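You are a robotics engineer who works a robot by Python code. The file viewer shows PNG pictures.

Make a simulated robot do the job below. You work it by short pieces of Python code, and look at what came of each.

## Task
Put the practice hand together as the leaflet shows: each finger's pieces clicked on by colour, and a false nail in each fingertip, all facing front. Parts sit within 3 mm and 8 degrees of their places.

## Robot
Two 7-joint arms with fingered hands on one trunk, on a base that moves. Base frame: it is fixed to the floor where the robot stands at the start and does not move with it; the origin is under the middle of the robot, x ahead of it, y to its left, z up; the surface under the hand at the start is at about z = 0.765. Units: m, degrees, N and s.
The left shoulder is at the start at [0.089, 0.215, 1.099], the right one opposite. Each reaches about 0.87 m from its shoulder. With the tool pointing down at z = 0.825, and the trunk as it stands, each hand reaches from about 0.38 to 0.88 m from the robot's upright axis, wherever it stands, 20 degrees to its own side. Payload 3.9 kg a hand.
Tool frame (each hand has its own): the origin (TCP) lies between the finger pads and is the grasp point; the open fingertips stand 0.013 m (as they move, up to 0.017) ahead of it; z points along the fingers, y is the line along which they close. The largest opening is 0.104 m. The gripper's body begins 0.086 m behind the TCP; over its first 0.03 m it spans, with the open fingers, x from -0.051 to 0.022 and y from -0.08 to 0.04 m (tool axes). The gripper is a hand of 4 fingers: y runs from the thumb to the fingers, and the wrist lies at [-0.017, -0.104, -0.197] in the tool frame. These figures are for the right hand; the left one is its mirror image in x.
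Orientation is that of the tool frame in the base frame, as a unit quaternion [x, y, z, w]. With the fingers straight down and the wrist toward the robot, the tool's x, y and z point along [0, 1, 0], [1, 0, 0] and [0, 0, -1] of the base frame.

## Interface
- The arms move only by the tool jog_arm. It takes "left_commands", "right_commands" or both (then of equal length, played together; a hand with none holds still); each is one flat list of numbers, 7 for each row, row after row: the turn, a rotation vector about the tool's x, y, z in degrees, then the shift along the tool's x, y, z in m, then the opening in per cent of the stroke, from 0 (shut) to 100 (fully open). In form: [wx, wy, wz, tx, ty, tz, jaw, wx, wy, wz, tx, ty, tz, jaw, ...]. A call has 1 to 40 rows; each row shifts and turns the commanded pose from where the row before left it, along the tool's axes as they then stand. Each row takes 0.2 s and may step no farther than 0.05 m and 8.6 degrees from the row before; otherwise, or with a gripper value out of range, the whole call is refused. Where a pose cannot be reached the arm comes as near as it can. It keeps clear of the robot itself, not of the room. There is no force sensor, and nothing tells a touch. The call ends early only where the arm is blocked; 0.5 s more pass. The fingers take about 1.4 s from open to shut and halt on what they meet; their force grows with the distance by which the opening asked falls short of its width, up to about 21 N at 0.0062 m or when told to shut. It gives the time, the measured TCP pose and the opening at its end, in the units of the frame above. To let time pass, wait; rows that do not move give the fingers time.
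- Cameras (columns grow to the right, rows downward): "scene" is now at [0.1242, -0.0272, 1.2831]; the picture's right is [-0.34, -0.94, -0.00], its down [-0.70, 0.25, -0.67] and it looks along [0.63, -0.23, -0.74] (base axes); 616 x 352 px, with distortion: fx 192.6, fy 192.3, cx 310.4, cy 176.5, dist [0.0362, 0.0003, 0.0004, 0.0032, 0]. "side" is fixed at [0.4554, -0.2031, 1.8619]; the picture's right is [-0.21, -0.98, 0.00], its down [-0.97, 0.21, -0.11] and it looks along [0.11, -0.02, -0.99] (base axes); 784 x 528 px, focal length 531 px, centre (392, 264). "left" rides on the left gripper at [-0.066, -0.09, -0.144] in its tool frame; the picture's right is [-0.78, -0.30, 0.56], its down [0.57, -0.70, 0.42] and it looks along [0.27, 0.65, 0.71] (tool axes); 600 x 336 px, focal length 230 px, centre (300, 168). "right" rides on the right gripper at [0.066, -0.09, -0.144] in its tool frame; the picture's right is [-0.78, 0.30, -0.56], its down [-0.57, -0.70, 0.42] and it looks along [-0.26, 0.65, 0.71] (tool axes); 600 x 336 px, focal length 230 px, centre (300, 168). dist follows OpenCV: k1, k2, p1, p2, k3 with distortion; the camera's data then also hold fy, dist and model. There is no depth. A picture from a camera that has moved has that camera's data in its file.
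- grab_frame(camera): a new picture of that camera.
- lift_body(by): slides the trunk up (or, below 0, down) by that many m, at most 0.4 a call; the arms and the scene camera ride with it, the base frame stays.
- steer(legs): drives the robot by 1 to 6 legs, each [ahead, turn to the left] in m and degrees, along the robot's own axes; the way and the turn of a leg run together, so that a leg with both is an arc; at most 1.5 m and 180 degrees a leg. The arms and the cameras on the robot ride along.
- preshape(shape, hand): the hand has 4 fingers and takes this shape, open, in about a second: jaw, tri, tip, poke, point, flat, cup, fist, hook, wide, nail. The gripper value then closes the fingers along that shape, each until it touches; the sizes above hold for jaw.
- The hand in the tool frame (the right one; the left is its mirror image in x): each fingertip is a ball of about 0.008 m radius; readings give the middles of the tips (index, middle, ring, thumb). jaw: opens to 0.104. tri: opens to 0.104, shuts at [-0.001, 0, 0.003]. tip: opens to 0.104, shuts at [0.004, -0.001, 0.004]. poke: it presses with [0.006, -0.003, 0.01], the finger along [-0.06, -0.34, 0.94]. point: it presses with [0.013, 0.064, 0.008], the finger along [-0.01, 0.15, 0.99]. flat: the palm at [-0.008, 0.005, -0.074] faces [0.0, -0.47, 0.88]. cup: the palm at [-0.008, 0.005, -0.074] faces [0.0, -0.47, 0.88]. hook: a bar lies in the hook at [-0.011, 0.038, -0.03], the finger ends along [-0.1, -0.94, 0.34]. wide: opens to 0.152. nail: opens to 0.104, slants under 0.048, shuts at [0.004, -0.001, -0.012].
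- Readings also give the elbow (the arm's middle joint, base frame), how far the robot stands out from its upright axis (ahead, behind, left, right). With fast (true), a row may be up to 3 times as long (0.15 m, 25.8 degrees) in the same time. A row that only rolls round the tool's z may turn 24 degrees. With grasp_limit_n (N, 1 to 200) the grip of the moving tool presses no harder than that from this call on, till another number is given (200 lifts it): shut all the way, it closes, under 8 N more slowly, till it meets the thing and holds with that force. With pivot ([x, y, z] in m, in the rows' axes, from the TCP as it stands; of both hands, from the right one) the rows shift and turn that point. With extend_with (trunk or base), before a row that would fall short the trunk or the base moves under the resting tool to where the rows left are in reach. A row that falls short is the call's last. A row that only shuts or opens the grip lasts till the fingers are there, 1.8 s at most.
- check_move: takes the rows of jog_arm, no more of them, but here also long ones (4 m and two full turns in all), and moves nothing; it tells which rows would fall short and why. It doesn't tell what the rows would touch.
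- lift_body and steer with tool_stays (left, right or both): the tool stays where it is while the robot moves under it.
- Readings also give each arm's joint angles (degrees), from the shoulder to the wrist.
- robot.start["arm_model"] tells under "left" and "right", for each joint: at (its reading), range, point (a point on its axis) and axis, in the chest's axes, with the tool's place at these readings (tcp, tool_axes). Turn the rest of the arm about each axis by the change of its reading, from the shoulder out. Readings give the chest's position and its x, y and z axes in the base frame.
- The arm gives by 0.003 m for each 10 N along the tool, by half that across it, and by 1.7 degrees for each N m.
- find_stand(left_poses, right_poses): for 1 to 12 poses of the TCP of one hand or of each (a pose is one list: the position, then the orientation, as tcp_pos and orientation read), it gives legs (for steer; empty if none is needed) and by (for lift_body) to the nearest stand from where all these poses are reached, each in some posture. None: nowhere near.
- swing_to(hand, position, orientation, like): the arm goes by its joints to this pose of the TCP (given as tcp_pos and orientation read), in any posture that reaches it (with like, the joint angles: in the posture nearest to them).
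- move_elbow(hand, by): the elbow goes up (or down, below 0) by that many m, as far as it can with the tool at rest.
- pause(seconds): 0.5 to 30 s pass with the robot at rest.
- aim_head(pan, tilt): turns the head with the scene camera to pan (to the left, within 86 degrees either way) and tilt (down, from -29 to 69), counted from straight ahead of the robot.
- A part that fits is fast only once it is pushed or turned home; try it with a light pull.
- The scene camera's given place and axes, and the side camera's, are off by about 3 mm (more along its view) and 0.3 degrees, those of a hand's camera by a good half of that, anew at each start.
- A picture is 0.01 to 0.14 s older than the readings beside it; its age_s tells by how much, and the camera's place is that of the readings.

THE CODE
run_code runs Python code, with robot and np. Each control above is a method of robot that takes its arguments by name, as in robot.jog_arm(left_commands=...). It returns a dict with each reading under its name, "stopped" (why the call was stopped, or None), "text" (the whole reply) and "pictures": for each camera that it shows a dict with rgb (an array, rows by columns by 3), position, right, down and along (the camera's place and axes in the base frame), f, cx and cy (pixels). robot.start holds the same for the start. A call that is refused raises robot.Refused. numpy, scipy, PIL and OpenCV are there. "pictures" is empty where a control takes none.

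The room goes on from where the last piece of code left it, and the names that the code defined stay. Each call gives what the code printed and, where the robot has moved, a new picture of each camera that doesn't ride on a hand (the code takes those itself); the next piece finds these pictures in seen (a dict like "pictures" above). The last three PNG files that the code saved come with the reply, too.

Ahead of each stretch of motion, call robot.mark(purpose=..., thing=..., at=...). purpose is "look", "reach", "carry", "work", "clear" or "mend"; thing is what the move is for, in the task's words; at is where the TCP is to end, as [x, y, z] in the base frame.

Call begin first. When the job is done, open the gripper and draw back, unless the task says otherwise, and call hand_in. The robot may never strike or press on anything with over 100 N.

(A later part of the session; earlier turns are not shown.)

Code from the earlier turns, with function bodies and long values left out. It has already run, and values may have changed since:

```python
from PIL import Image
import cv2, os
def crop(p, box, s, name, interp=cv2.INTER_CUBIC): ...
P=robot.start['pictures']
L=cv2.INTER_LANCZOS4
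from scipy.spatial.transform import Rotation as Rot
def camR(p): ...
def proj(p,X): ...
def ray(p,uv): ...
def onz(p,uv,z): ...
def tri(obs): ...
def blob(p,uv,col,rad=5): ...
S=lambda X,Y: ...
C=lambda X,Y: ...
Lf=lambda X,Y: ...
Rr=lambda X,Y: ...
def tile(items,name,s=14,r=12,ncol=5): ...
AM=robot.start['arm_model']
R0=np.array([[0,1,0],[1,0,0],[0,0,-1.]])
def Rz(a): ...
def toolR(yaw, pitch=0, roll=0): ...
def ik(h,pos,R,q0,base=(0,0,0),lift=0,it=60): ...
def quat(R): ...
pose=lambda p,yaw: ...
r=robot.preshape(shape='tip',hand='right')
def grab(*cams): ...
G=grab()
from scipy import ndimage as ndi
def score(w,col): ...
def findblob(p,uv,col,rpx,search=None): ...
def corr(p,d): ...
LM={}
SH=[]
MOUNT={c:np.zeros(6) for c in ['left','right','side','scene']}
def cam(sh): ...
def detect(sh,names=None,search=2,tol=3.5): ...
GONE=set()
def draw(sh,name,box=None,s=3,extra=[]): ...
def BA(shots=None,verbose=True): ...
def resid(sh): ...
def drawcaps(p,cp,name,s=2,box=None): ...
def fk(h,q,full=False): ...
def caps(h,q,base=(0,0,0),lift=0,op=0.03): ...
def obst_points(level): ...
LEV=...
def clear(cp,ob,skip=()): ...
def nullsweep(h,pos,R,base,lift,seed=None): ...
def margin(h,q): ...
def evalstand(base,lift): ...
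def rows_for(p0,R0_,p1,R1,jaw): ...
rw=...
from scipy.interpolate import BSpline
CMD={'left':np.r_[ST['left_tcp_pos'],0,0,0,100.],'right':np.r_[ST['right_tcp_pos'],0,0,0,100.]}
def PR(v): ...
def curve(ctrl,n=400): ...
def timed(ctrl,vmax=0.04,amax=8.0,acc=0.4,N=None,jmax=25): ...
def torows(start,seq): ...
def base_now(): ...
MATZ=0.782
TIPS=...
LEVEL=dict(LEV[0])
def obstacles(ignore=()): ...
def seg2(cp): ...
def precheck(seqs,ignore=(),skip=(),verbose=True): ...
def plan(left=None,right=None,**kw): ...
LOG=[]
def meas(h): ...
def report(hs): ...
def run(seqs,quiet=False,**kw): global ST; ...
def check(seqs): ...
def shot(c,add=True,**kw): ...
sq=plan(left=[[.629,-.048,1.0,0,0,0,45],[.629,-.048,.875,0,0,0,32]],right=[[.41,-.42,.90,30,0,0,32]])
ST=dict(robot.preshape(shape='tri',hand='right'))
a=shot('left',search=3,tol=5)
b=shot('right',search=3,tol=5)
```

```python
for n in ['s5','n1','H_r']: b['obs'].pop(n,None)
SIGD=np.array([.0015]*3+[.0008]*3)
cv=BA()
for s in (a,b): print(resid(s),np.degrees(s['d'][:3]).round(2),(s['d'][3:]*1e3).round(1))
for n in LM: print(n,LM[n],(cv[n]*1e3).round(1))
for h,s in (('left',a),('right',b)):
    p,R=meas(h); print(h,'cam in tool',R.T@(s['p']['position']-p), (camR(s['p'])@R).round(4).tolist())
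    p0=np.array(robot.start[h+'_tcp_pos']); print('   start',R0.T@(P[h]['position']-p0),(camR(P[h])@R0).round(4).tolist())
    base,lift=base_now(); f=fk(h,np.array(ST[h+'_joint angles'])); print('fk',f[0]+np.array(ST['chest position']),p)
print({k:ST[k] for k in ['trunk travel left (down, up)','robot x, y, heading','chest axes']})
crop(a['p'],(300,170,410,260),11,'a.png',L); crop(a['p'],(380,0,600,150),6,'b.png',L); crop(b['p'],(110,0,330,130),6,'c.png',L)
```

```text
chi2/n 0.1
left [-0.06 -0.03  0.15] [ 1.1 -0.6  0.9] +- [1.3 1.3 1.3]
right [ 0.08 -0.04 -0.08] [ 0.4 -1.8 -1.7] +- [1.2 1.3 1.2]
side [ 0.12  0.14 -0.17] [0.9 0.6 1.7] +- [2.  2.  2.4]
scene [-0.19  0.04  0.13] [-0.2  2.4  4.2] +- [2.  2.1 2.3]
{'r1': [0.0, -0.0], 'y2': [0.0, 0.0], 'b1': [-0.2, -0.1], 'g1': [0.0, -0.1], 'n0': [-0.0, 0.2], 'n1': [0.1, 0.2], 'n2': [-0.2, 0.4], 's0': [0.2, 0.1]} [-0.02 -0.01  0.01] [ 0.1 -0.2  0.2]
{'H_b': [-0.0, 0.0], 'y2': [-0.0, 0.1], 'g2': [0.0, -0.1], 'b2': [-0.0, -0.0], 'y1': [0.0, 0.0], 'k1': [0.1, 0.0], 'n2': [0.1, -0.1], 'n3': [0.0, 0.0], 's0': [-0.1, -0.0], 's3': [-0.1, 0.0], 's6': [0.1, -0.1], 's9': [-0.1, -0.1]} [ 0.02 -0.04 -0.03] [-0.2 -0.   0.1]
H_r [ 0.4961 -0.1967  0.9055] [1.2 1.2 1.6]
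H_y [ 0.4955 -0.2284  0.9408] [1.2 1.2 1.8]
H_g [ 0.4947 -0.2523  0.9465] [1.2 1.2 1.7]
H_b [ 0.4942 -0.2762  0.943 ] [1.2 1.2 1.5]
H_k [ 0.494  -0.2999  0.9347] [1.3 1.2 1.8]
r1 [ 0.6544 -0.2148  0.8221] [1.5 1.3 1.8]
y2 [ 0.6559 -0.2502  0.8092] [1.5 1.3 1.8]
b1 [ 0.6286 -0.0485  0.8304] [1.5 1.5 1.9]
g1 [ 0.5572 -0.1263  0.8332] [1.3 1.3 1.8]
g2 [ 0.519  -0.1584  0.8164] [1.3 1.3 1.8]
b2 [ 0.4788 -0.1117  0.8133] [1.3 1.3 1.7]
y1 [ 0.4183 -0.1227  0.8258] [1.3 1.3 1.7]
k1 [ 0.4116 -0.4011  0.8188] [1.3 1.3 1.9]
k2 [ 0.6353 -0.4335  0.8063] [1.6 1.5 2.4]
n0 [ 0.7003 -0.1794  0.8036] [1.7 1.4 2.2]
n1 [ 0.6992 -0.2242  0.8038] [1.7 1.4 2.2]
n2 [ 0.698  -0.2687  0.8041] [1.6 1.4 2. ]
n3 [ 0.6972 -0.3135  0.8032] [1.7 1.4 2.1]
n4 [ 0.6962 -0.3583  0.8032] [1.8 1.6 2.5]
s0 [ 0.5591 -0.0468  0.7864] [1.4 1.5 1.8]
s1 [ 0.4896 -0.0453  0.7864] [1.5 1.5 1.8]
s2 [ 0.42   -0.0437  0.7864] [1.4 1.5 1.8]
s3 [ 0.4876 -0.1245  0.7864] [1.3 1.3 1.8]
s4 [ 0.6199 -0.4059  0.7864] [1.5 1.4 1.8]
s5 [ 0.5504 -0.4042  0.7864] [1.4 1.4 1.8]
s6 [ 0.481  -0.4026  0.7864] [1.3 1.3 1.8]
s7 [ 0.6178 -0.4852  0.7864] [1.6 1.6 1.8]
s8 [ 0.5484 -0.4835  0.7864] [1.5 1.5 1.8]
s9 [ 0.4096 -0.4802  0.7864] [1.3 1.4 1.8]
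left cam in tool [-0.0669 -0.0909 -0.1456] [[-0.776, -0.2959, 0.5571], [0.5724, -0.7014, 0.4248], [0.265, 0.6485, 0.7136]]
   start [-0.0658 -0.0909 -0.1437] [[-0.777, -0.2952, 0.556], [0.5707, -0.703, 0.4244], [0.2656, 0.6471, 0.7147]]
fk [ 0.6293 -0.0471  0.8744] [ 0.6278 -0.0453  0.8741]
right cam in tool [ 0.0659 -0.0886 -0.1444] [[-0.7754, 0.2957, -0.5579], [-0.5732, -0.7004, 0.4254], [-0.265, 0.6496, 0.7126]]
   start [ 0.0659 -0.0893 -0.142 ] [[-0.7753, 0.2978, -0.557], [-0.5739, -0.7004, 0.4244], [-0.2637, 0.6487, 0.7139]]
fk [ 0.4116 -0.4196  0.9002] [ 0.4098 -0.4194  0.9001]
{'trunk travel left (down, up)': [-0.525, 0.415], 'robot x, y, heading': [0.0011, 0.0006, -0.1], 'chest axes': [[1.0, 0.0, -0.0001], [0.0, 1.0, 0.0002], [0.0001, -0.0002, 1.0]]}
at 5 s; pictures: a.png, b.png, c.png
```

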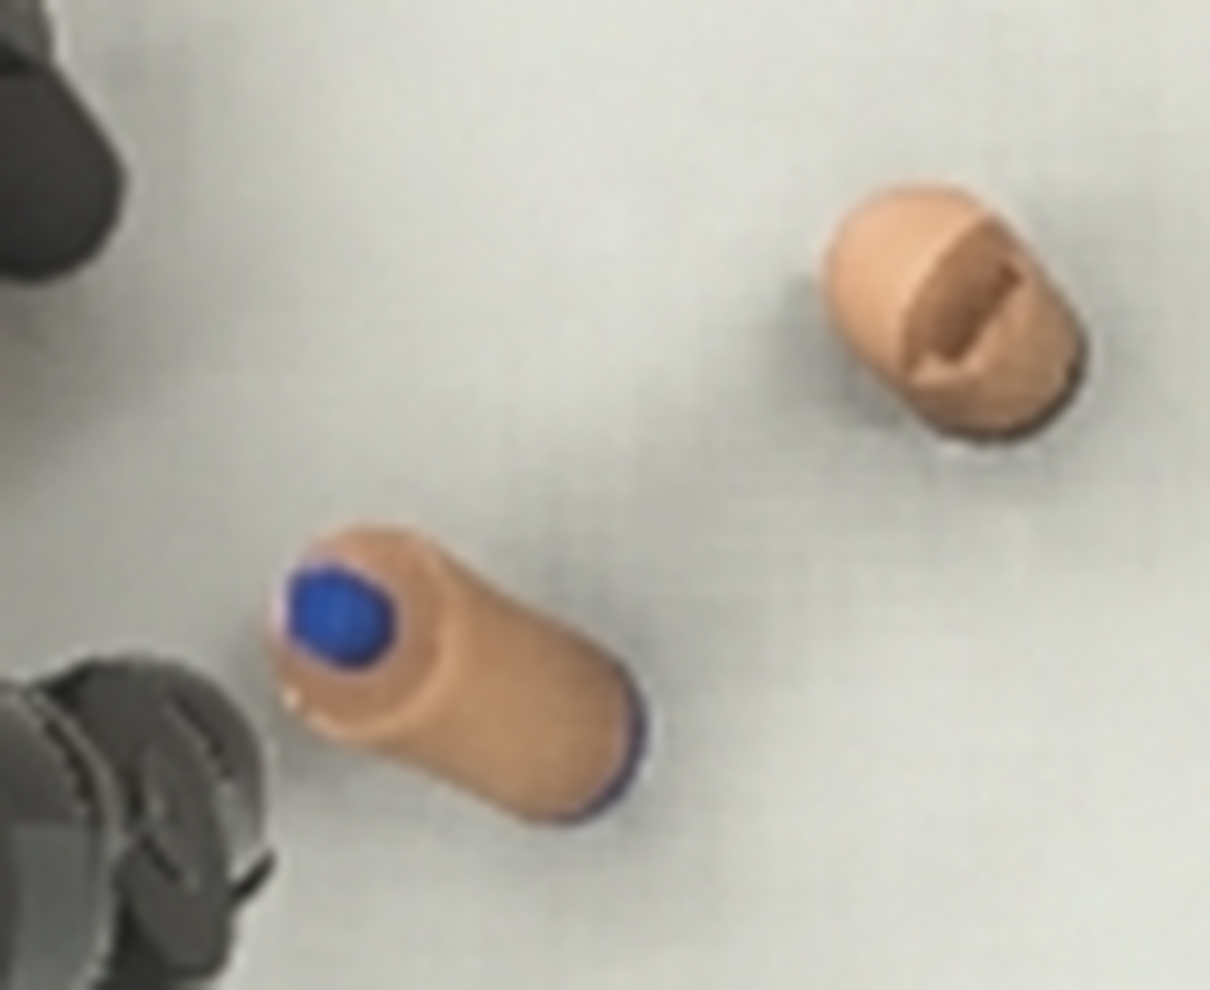

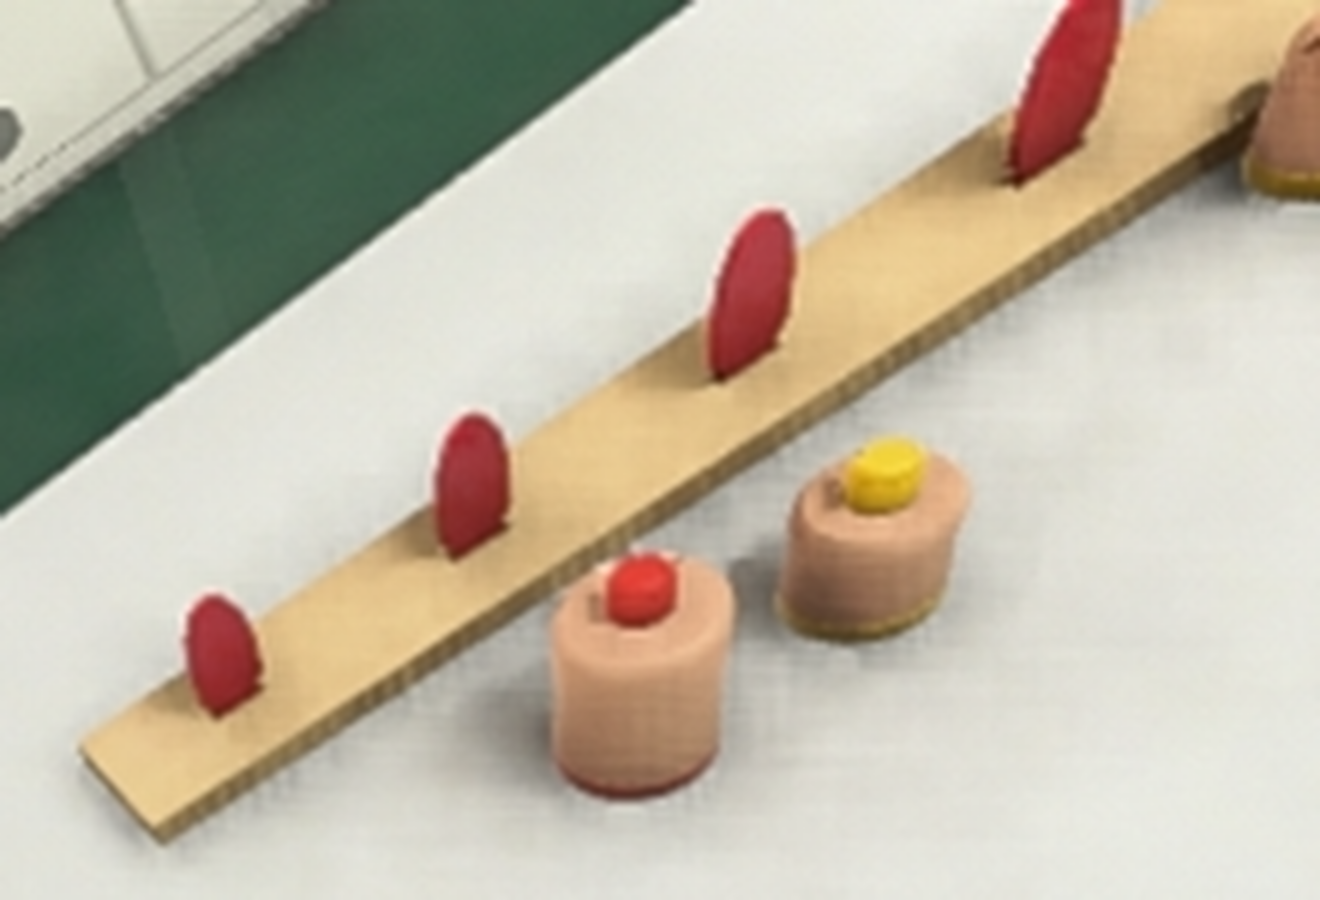

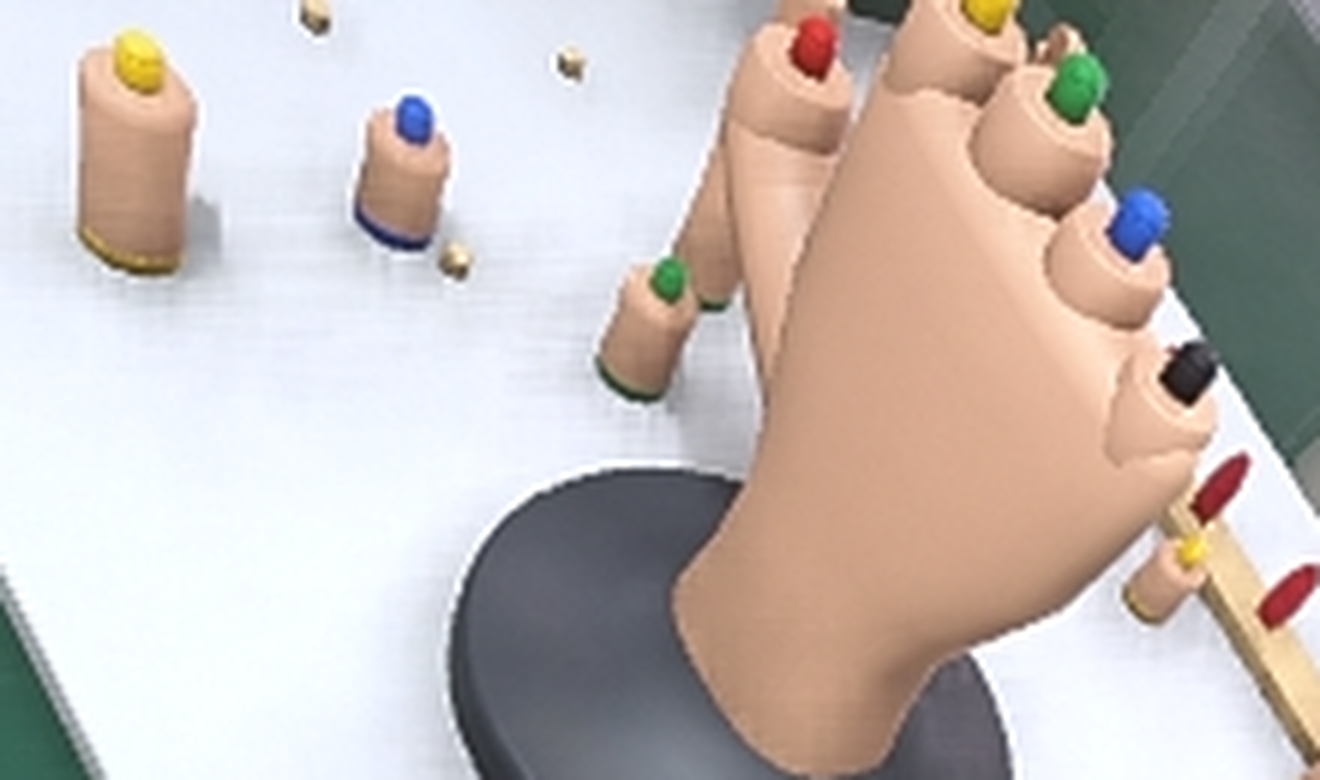

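```python
MT={'left':np.array([-.066,-.09,-.144]),'right':np.array([.066,-.09,-.144])}
MR={}
_m=(camR(P['right'])@R0+camR(b['p'])@toolR(30))/2
_l=(camR(P['left'])@R0+camR(a['p'])@R0)/2
_lm=np.diag([-1,1,1])@_l@np.diag([-1,1,1])
_m=(_m+_lm)/2; U,_,Vt=np.linalg.svd(_m); MR['right']=U@Vt; MR['left']=np.diag([-1,1,1])@MR['right']@np.diag([-1,1,1])
def tcp_of(p,h):
    R=camR(p).T@MR[h]; return np.array(p['position'])-R@MT[h],R
for h,s in (('left',a),('right',b)):
    for nm,p,c in (('start',P[h],np.r_[robot.start[h+'_tcp_pos'],0,0,0]),('G',G[h],np.r_[robot.start[h+'_tcp_pos'],0,0,0]),('now',s['p'],CMD[h]),('now2',grab(h)[h],CMD[h])):
        t,R=tcp_of(p,h); print(h,nm,t,((t-c[:3])*1e3).round(1),np.degrees(Rot.from_matrix(R@toolR(*c[3:6]).T).as_rotvec()).round(2),p['age_s'])
print(P['scene']['position'],seen['scene']['position'] if 'seen' in globals() else None, grab('scene')['scene']['position'])
```

```text
left start [ 0.6044 -0.0301  1.1567] [-1.3  0.2 -0.5] [-0.06  0.11  0.12] 0.026
left G [ 0.6043 -0.0301  1.1567] [-1.4  0.2 -0.5] [-0.06  0.1   0.12] 0.03
left now [ 0.6268 -0.0462  0.8756] [-2.2  1.8  0.6] [-0.01  0.03  0.01] 0.053
left now2 [ 0.6268 -0.0462  0.8756] [-2.2  1.8  0.6] [-0.01  0.03  0.01] 0.053
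right start [ 0.426  -0.4236  1.1038] [ 0.7  0.1 -2.1] [0.   0.06 0.11] 0.04
right G [ 0.4259 -0.4236  1.1039] [ 0.6  0.1 -2. ] [-0.    0.05  0.1 ] 0.043
right now [ 0.4112 -0.4187  0.9006] [1.2 1.3 0.6] [ 0.04 -0.21  0.03] 0.033
right now2 [ 0.4112 -0.4187  0.9006] [1.2 1.3 0.6] [ 0.04 -0.21  0.03] 0.033
[ 0.1242 -0.0272  1.2831] [ 0.1242 -0.0272  1.2817] [ 0.1242 -0.0272  1.2817]
at 5 s; pictures: none, as the robot has not moved
```

```python
def now(h):
    p=robot.grab_frame(camera=h)['pictures'][h]; return tcp_of(p,h)
def err(h):
    t,R=now(h); return t-CMD[h][:3]
def show(h):
    t,R=now(h); print(h,'tcp',t,'err',((t-CMD[h][:3])*1e3).round(1),np.degrees(Rot.from_matrix(R@toolR(*CMD[h][3:6]).T).as_rotvec()).round(2))
MATZ=0.784
e=err('left'); tgt=np.array([LM['b1'][0]-.0014,LM['b1'][1]-.001,0.8075]); c=tgt-e
sq=plan(left=[[c[0],c[1],.855,0,0,0,32],[*c,0,0,0,32]],vmax=.025)
precheck(sq,ignore=['b1'])
robot.mark(purpose='reach',thing='long blue finger piece',at=tgt.tolist())
run(sq); show('left'); print(tgt)
a=shot('left'); print(resid(a))
draw(a,'a.png',None,2); crop(a['p'],(250,160,370,270),9,'b.png',L)
```

```text
rows 5 clear {'left': (np.float64(0.0207), 'i2', 4)} arms (np.float64(0.257), 'cam', 4) ikerr {'left': np.float64(0.0001)} {'left': [85.0, 32.0, -80.0, 76.0, -123.0, 66.0, -110.0]}
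t 6.7 chest [0.0015, -0.0005, 1.0704]
left cmd [0.6294, -0.0513, 0.8069, 0.0, 0.0, 0.0, 32.0] meas-cmd mm [-0.1  2.6  0.3] deg [0. 0. 0.] w 0.0336 q [85.4, 32.0, -80.5, 75.8, -122.7, 65.9, -109.8]
   tips [[-0.0089, 0.0232, 0.0034], [0.0109, 0.0242, 0.0044], [0.0301, -0.0072, -0.0539], [-0.0002, -0.0258, 0.0039]]
left tcp [ 0.6281 -0.0485  0.8066] err [-1.3  2.9 -0.3] [ 0.08  0.13 -0.03]
[ 0.6272 -0.0495  0.8075]
{'b1': [-0.8, -0.4], 'g1': [2.4, -1.0], 'n0': [0.5, -1.4], 'n1': [0.9, -1.9], 's0': [0.5, 0.4]}
at 7 s; pictures: scene, side, a.png, b.png
```

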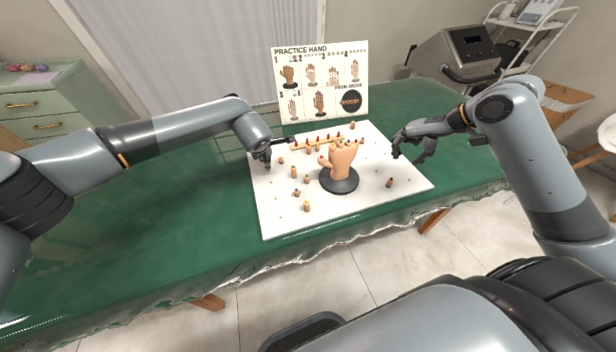

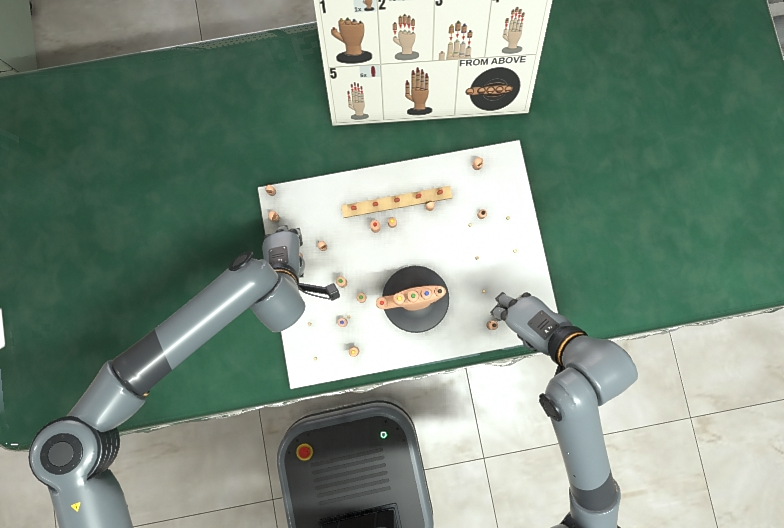

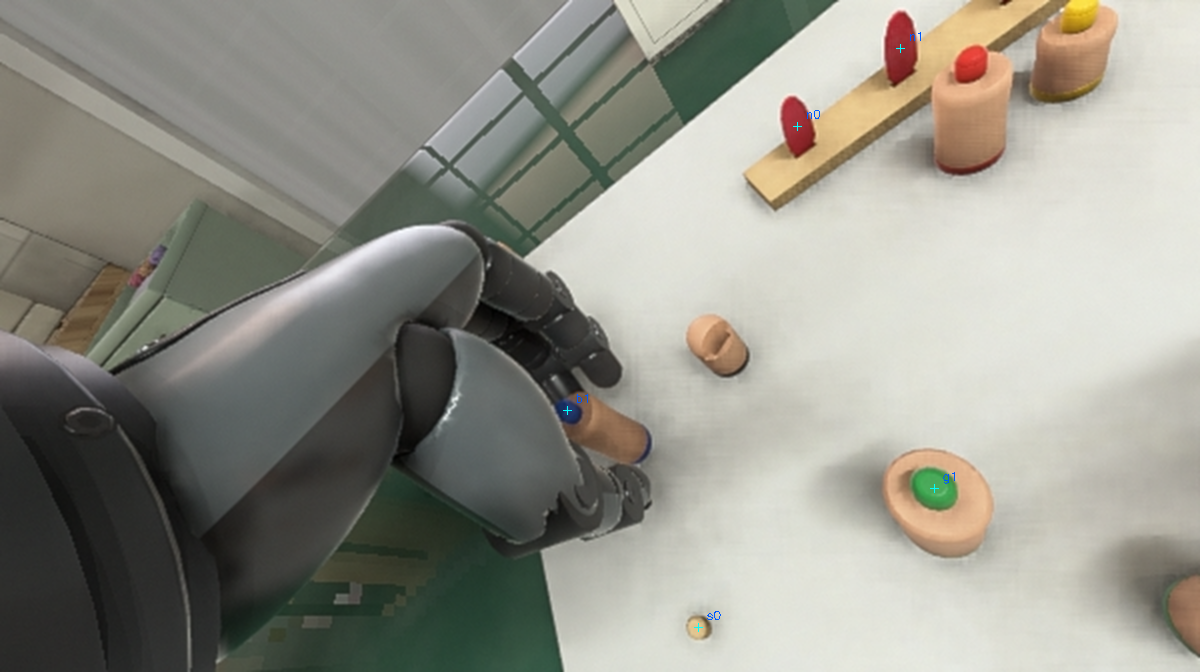

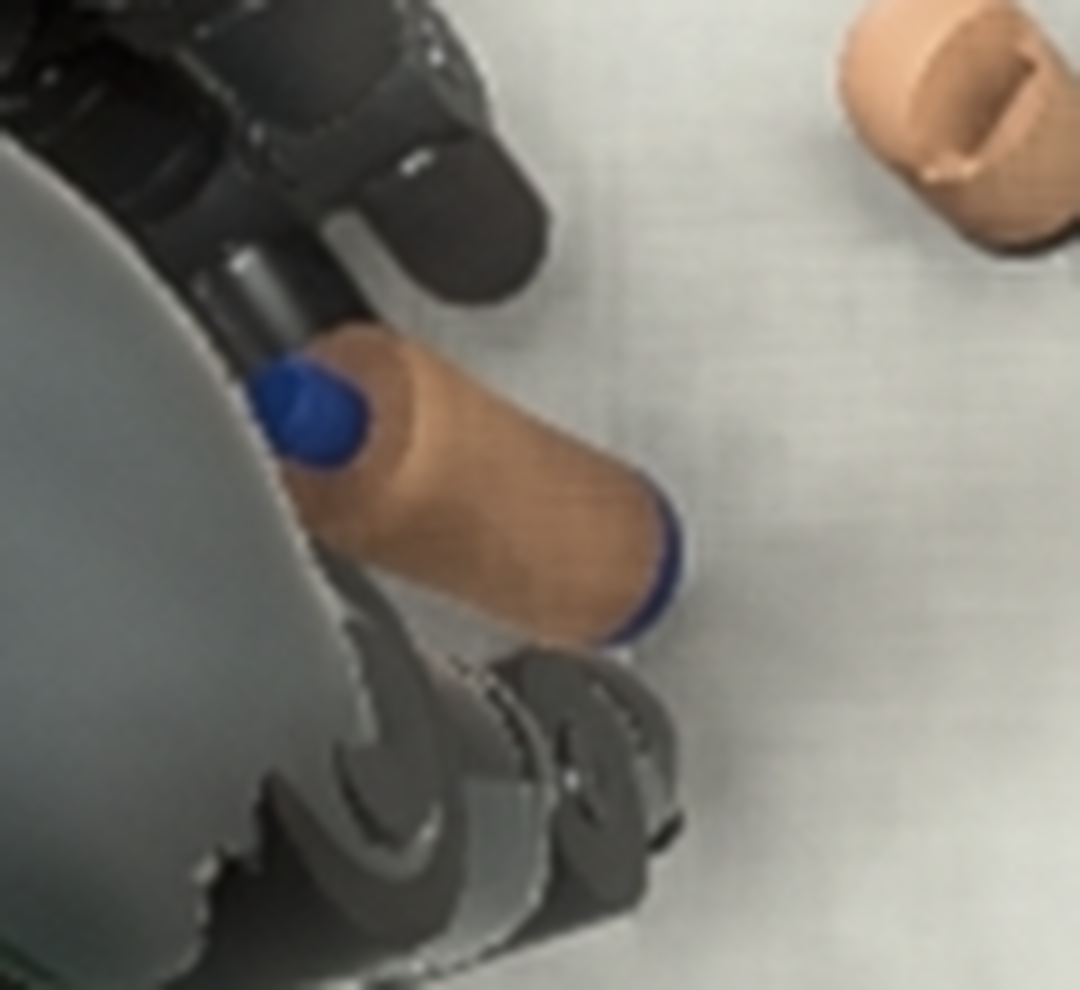

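```python
def findblob(p,uv,col,rpx,search=None):
    H,W=p['rgb'].shape[:2]; rad=int(np.ceil(rpx*2.0+1.5+(search or 0)))
    u,v=int(uv[0]),int(uv[1])
    if not(2<uv[0]<W-2 and 2<uv[1]<H-2): return None
    x0,y0=max(u-rad,0),max(v-rad,0)
    w=p['rgb'][y0:v+rad+1,x0:u+rad+1].astype(float)
    s=score(w,col); lab,n=ndi.label(s>0.45)
    if n==0: return None
    yy,xx=np.mgrid[:s.shape[0],:s.shape[1]]; best=None
    for i in range(1,n+1):
        m=lab==i; d=np.hypot(xx[m].mean()+x0+.5-uv[0],yy[m].mean()+y0+.5-uv[1])
        if m.sum()<0.25*np.pi*rpx**2 and n>1: d+=3
        if best is None or d<best[0]: best=(d,m)
    m=ndi.binary_fill_holes(best[1]); core=ndi.binary_erosion(m)
    if m[0].any() or m[-1].any() or m[:,0].any() or m[:,-1].any(): return None
    s=np.where(core,1,s)*ndi.binary_dilation(m,np.ones((3,3)))
    return np.array([x0+(xx*s).sum()/s.sum()+.5,y0+(yy*s).sum()/s.sum()+.5]),s.sum()
detect(a,search=4,tol=6); print(resid(a),a['area'])
SIGD=np.array([.002]*3+[.001]*3)
cv=BA()
for s in SH:
    if s['cam'] in('left','right'):
        h=s['cam']; t,R=tcp_of(corr(s['p'],s['d']),h); c=s['cmd'][h] if 'cmd' in s else np.r_[robot.start[h+'_tcp_pos'],0,0,0]
        print(h,'d',np.degrees(s['d'][:3]).round(2),(s['d'][3:]*1e3).round(1),'vision-cmd',((t-c[:3])*1e3).round(1),np.degrees(Rot.from_matrix(R@toolR(*c[3:6]).T).as_rotvec()).round(2))
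print(resid(a)); print(LM['b1'])
```

```text
{'r1': [1.6, -3.3], 'b1': [-0.8, -0.4], 'g1': [2.4, -1.0], 'n0': [0.5, -1.4], 'n1': [0.9, -1.9], 's0': [0.5, 0.4]} {'r1': np.float64(1.5838516540683951), 'b1': np.float64(1.6338472961990627), 'g1': np.float64(1.2781357143381094), 'n0': np.float64(1.0225734175760681), 'n1': np.float64(0.9970728914124978), 's0': np.float64(1.366014302275273)}
chi2/n 0.1
left [-0.06 -0.07  0.14] [ 1.  -0.7  0.8] +- [1.3 1.3 1.3]
right [ 0.07 -0.04 -0.06] [ 0.2 -1.5 -1.6] +- [1.2 1.3 1.3]
side [ 0.13  0.12 -0.16] [0.9 0.5 0.4] +- [2.  2.1 2.5]
scene [-0.2   0.03  0.13] [-0.4  2.6  3.6] +- [2.1 2.1 2.4]
right d [-0.01  0.03  0.01] [ 0.4 -0.5 -0.6] vision-cmd [ 0.8  0.1 -1.2] [-0.02  0.04  0.08]
left d [ 0.02 -0.01  0.04] [0.1 0.1 0.1] vision-cmd [-1.3  0.3 -0.7] [-0.03  0.1   0.08]
left d [-0.03 -0.02  0.05] [0.3 0.1 0.9] vision-cmd [-1.8  1.9 -0.2] [0.04 0.05 0.  ]
right d [ 0.03 -0.05 -0.03] [-0.3  0.   0.1] vision-cmd [1.  1.6 0.3] [ 0.05 -0.18  0.08]
left d [-0.01  0.   -0.04] [-0.1 -0.4 -0.7] vision-cmd [-1.5  2.5  0.5] [0.05 0.12 0.  ]
{'r1': [0.0, -0.1], 'b1': [-0.2, 0.2], 'g1': [0.0, -0.1], 'n0': [0.1, 0.3], 'n1': [0.1, 0.2], 's0': [0.1, -0.0]}
[ 0.6292 -0.048   0.8294]
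at 7 s; pictures: none, as the robot has not moved
```

```python
def toolcam(h):
    # camera (with fitted mount) in tool coordinates
    p=dict(P[h]); p['position']=MT[h].copy(); p['right'],p['down'],p['along']=MR[h]; return corr(p,MOUNT[h])
print(proj(toolcam('left'),np.array([[-.0085,.0233,.0038],[.0109,.0242,.0044],[0,-.025,.0033]])))
def grip(h,jaw,**kw):
    v=CMD[h].copy(); v[6]=jaw; return run({h:np.array([v])},**kw)
a0=a
robot.mark(purpose='reach',thing='long blue finger piece',at=tgt.tolist())
grip('left',0); show('left')
GONE.add('b1')
a=shot('left',search=4,tol=6); print(resid(a))
im=np.hstack([cv2.resize(s['p']['rgb'][165:255,265:345],None,fx=9,fy=9,interpolation=L) for s in (a0,a)]); Image.fromarray(im).save('a.png')
```

```text
[[304.2169 187.9696]
 [286.8879 199.7321]
 [315.4323 245.4927]]
t 8.2 chest [0.0016, -0.0006, 1.0704]
left cmd [0.6294, -0.0513, 0.8069, 0.0, 0.0, 0.0, 0.0] meas-cmd mm [0.3 2.4 0.1] deg [0. 0. 0.] w 0.0116 q [85.4, 32.0, -80.5, 75.7, -122.7, 65.9, -109.9]
   tips [[-0.0089, 0.0123, 0.004], [0.0111, 0.0121, 0.0036], [0.0302, -0.0064, -0.0553], [-0.0003, -0.0137, 0.0022]]
left tcp [ 0.6285 -0.0486  0.8064] err [-1.   2.7 -0.4] [ 0.09  0.11 -0.03]
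{'r1': [0.7, -1.5], 'g1': [1.1, -0.7], 'n0': [0.3, -0.6], 'n1': [0.4, -0.9], 's0': [0.4, 0.1]}
at 8 s; pictures: scene, side, a.png
```

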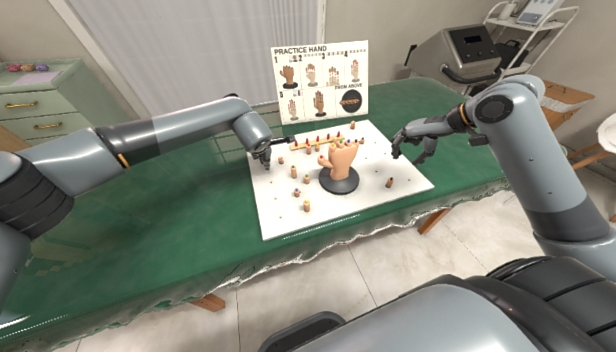

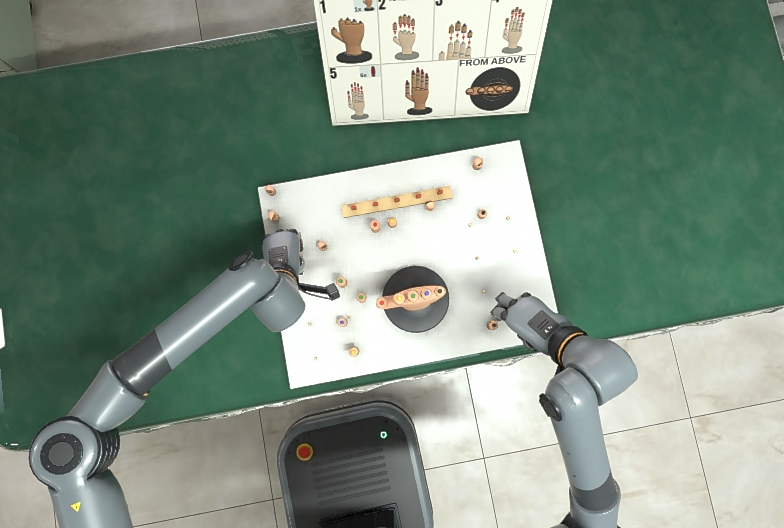

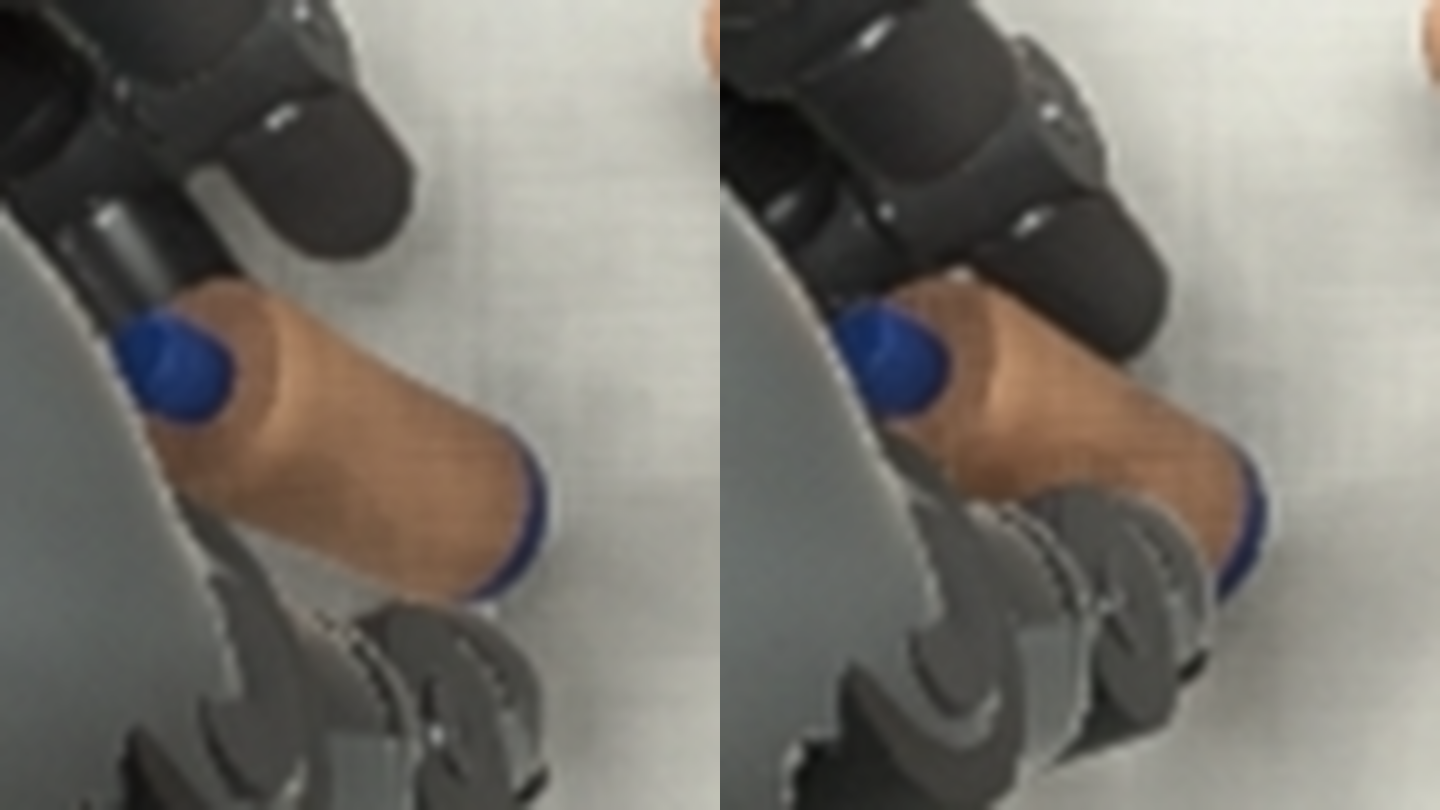

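```python
c=CMD['left']; Hb=LM['H_b']
e=np.array([-.0015,.0022,.0003])
hov=np.r_[Hb[0]-.0014,Hb[1]-.001,.978]-e
sq=plan(left=[[c[0],c[1],.86,0,0,0,0],[c[0],c[1],.95,0,0,0,0],[.53,-.2,1.04,0,0,0,0],[hov[0],hov[1],1.03,0,0,0,0],[*hov,0,0,0,0]],right=[[.52,-.44,.935,62,0,0,32]])
w=precheck(sq); check(sq)
for v in sq['left']: print(v[:3])
```

```text
rows 13 clear {'left': (np.float64(0.0187), 'm2', 12), 'right': (np.float64(0.0685), 'i2', 0)} arms (np.float64(0.087), 'cam', 11) ikerr {'left': np.float64(0.0001), 'right': np.float64(0.0002)} {'left': [112.0, 0.0, -71.0, 54.0, -111.0, 87.0, -103.0], 'right': [21.0, 66.0, 13.0, 94.0, 98.0, -99.0, -46.0]}
['every row is in reach']
[ 0.6294 -0.0513  0.8227]
[ 0.6294 -0.0513  0.8544]
[ 0.6294 -0.0513  0.8939]
[ 0.6249 -0.058   0.932 ]
[ 0.6101 -0.0801  0.961 ]
[ 0.5919 -0.1074  0.9832]
[ 0.5724 -0.1366  1.0015]
[ 0.5528 -0.167   1.0174]
[ 0.5334 -0.1991  1.03  ]
[ 0.515  -0.2336  1.0355]
[ 0.5002 -0.2665  1.0219]
[ 0.4949 -0.2782  0.9935]
[ 0.4945 -0.2793  0.9777]
at 8 s; pictures: scene, side
```

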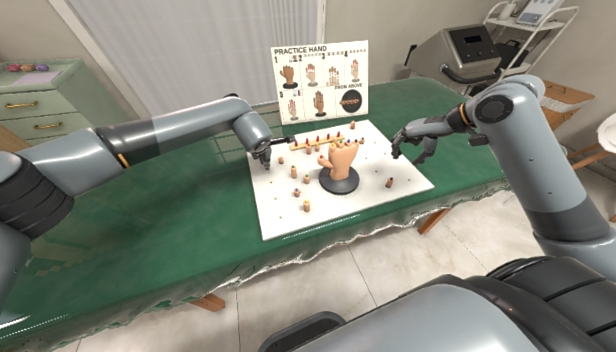

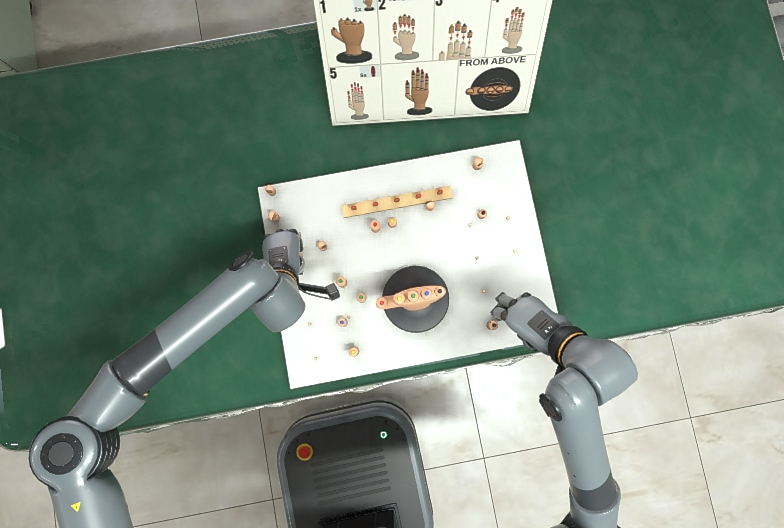

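```python
def timed(ctrl,vmax=0.045,amax=8.0,acc=0.33,N=None,jmax=25,first=0.15):
    c=curve(ctrl); d=np.diff(c,axis=0)
    ds=np.maximum.reduce([np.linalg.norm(d[:,:3],axis=1)/vmax,np.linalg.norm(d[:,3:6],axis=1)/amax,np.abs(d[:,6])/jmax])+1e-9
    s=np.r_[0,np.cumsum(ds)]
    def prof(n): i=np.arange(n); return np.minimum(1,first+acc*np.minimum(i,n-1-i))
    n=1
    while prof(n).sum()<s[-1]: n+=1
    n=max(n,N or 0); w=np.cumsum(prof(n)); w=w/w[-1]*s[-1]
    return np.stack([np.interp(w,s,c[:,j]) for j in range(7)],1)
hov[2]=.984
sq=plan(left=[[c[0],c[1],.86,0,0,0,0],[c[0],c[1],.95,0,0,0,0],[.53,-.2,1.04,0,0,0,0],[hov[0],hov[1],1.03,0,0,0,0],[*hov,0,0,0,0]],right=[[.52,-.44,.935,62,0,0,32]])
precheck(sq)
ab1=a
robot.mark(purpose='carry',thing='long blue finger piece',at=[float(Hb[0]),float(Hb[1]),.963])
run(sq); show('left'); show('right')
a=shot('left',search=4,tol=6); b=shot('right',search=4,tol=6); print(resid(a)); print(resid(b))
draw(a,'a.png',None,2); _=draw(b,'b.png',None,2)
```

```text
rows 14 clear {'left': (np.float64(0.0186), 'i2', 0), 'right': (np.float64(0.0673), 'i2', 0)} arms (np.float64(0.087), 'cam', 11) ikerr {'left': np.float64(0.0001), 'right': np.float64(0.0002)} {'left': [113.0, 0.0, -70.0, 53.0, -111.0, 87.0, -104.0], 'right': [21.0, 66.0, 13.0, 94.0, 98.0, -99.0, -46.0]}
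t 11.4 chest [-0.0005, 0.0012, 1.073]
left cmd [0.4945, -0.2793, 0.984, 0.0, 0.0, 0.0, 0.0] meas-cmd mm [-0.4 -1.   1.2] deg [0. 0. 0.] w 0.0104 q [112.5, 0.3, -70.3, 53.3, -111.3, 87.0, -103.9]
   tips [[-0.0083, 0.0121, 0.0037], [0.0106, 0.0117, 0.0042], [0.0307, -0.0039, -0.0652], [-0.0003, -0.0137, 0.0022]]
right cmd [0.52, -0.44, 0.935, 62.0, 0.0, 0.0, 32.0] meas-cmd mm [ 0.5 -0.3 -1.3] deg [-0.08  0.14 -0.35] w 0.0341 q [20.8, 65.7, 12.7, 93.4, 97.1, -99.4, -45.8]
   tips [[0.0093, 0.0249, 0.0039], [-0.0111, 0.0246, 0.0046], [-0.0294, -0.0078, -0.0547], [0.0, -0.0254, 0.003]]
left tcp [ 0.4933 -0.2796  0.9847] err [-1.2 -0.3  0.7] [ 0.08 -0.03 -0.09]
right tcp [ 0.5198 -0.4393  0.9341] err [-0.2  0.7 -0.9] [-0.11  0.24 -0.29]
{'H_r': [-0.1, 0.4], 'H_b': [-1.1, 0.8], 'H_k': [-0.9, 0.2], 'y2': [-0.2, 0.7], 'b2': [0.4, 0.5], 'k1': [-1.2, 0.2], 'n1': [0.0, 0.8], 'n2': [-0.3, 0.7], 'n3': [-0.2, 0.8], 'n4': [-0.4, 0.7], 's0': [0.2, 0.8], 's1': [0.4, 0.6], 's3': [0.3, 0.6], 's4': [-0.6, 0.8], 's5': [-0.7, 0.6], 's6': [-0.7, 0.5], 's7': [-0.7, 0.7], 's8': [-0.9, 0.7]}
{'H_y': [0.6, 1.7], 'H_g': [4.0, -1.7], 'H_b': [1.3, -0.5], 'H_k': [1.4, 1.6], 'r1': [0.7, -0.4], 'y2': [0.6, -0.4], 'b2': [1.0, -0.2], 'y1': [1.3, -0.2], 'k1': [1.9, -0.8], 'n0': [1.0, -0.6], 'n1': [0.3, 0.2], 's0': [2.2, 2.0], 's1': [0.9, -0.4], 's2': [1.1, -0.2], 's3': [0.9, -0.3], 's4': [0.8, -0.8], 's5': [0.9, -0.9], 's6': [1.3, -0.8], 's7': [0.8, -1.1], 's8': [1.1, -1.3], 's9': [2.2, -1.7]}
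at 11 s; pictures: scene, side, a.png, b.png
```

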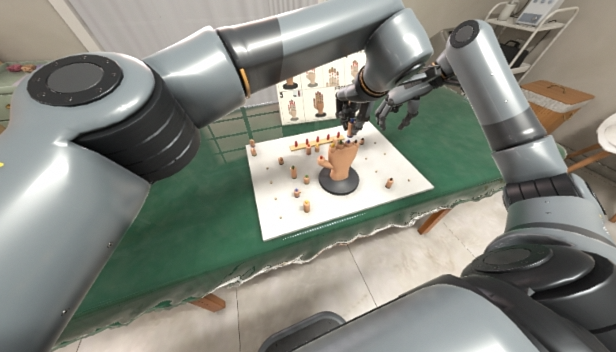

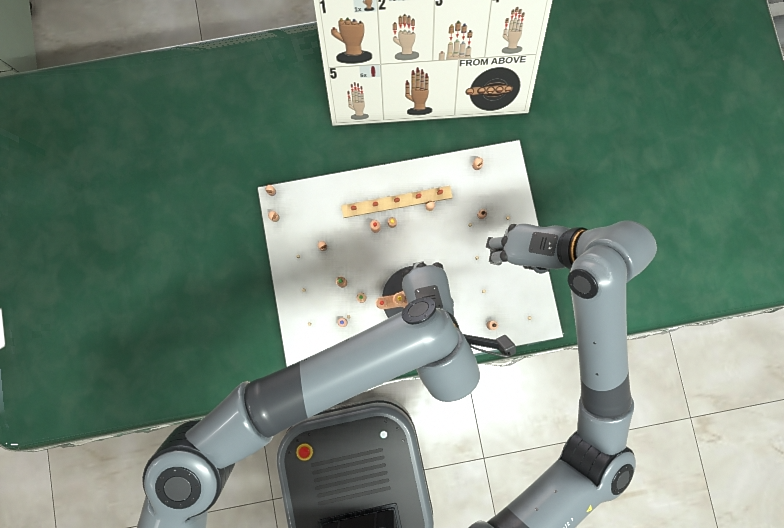

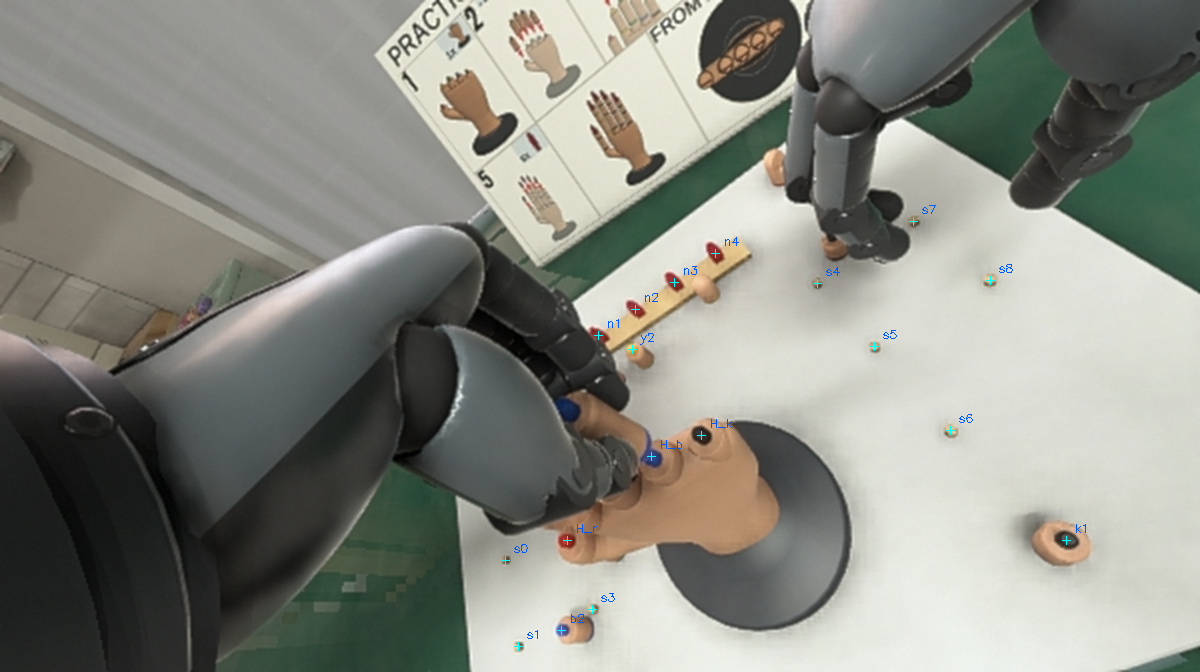

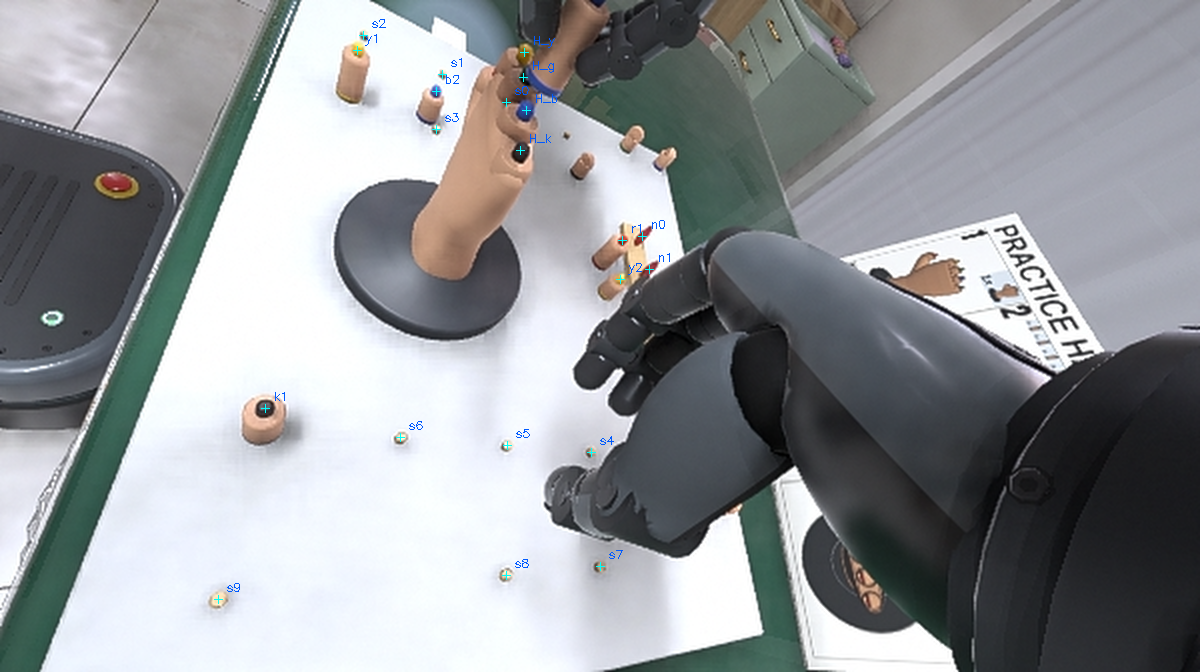

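```python
for n in ['H_b','n1']: a['obs'].pop(n,None)
for n in ['H_g','s0','n0','n1','H_y','H_k','H_b']: b['obs'].pop(n,None)
cv=BA()
def vis(s):
    h=s['cam']; t,R=tcp_of(corr(s['p'],s['d']),h); c=s['cmd'][h]
    print(h,'tcp',t,'d',np.degrees(s['d'][:3]).round(2),(s['d'][3:]*1e3).round(1),'vision-cmd',((t-c[:3])*1e3).round(1),np.degrees(Rot.from_matrix(R@toolR(*c[3:6]).T).as_rotvec()).round(2))
    return t,R
for s in SH[4:]: vis(s)
print(resid(a)); print(resid(b))
for n in LM:
    if n[0] in 'H' or n in('s0','s9','s2'): print(n,LM[n])
crop(a['p'],(270,180,370,250),13,'a.png',L); crop(b['p'],(225,0,325,90),12,'b.png',L); crop(a['p'],(380,0,600,140),6,'c.png',L)
```

```text
chi2/n 0.1
left [-0.09  0.    0.09] [ 1.1 -1.1  1.1] +- [1.1 1.1 1.2]
right [ 0.08  0.   -0.05] [ 0.7 -0.8 -1.6] +- [1.1 1.1 1.2]
side [ 0.17  0.16 -0.15] [ 1.   0.8 -1.1] +- [1.9 2.  2.2]
scene [-0.19  0.05  0.14] [-0.2  2.8  3.3] +- [2.1 2.1 2.3]
left tcp [ 0.6273 -0.0461  0.8748] d [-0.01 -0.01  0.06] [0.4 0.  0.9] vision-cmd [-1.7  1.9 -0.2] [ 0.04  0.05 -0.02]
right tcp [ 0.4105 -0.4186  0.9001] d [-0.   -0.07 -0.04] [-0.6  0.3 -0.1] vision-cmd [0.5 1.4 0.1] [ 0.03 -0.15  0.09]
left tcp [ 0.6279 -0.049   0.8071] d [ 0.    0.01 -0.02] [ 0.1 -0.4 -0.6] vision-cmd [-1.5  2.3  0.3] [ 0.06  0.12 -0.02]
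left tcp [ 0.6284 -0.0492  0.8068] d [ 0.    0.02 -0.02] [ 0.2 -0.4 -0.5] vision-cmd [-1.1  2.1 -0. ] [ 0.07  0.12 -0.03]
left tcp [ 0.4932 -0.2792  0.9841] d [-0.08  0.01 -0.05] [-0.1  0.3  0.6] vision-cmd [-1.2  0.1  0.1] [ 0.06  0.02 -0.01]
right tcp [ 0.5203 -0.439   0.9341] d [0.03 0.04 0.02] [ 0.3 -0.1  0.4] vision-cmd [ 0.3  1.  -0.9] [-0.06  0.21 -0.3 ]
{'H_r': [-0.0, -0.1], 'H_k': [-0.1, -0.2], 'y2': [-0.1, -0.0], 'b2': [0.2, 0.0], 'k1': [-0.1, 0.0], 'n2': [-0.2, -0.1], 'n3': [0.0, 0.0], 'n4': [-0.0, -0.1], 's0': [-0.0, 0.2], 's1': [0.1, 0.0], 's3': [0.1, 0.0], 's4': [-0.0, 0.1], 's5': [-0.1, 0.0], 's6': [-0.0, 0.0], 's7': [0.1, -0.0], 's8': [0.1, 0.0]}
{'r1': [0.0, 0.0], 'y2': [-0.1, 0.0], 'b2': [0.0, 0.0], 'y1': [0.1, -0.0], 'k1': [-0.1, 0.1], 's1': [0.0, -0.1], 's2': [0.0, -0.0], 's3': [-0.0, 0.0], 's4': [0.1, -0.0], 's5': [-0.1, 0.0], 's6': [0.0, 0.1], 's7': [-0.0, -0.1], 's8': [0.1, -0.1], 's9': [0.0, -0.0]}
H_r [ 0.4965 -0.197   0.9042]
H_y [ 0.4958 -0.2289  0.9397]
H_g [ 0.495  -0.2529  0.9454]
H_b [ 0.4944 -0.2769  0.942 ]
H_k [ 0.4942 -0.3007  0.9332]
s0 [ 0.5598 -0.0467  0.7847]
s2 [ 0.4202 -0.0435  0.7847]
s9 [ 0.4096 -0.4817  0.7847]
at 11 s; pictures: a.png, b.png, c.png
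```

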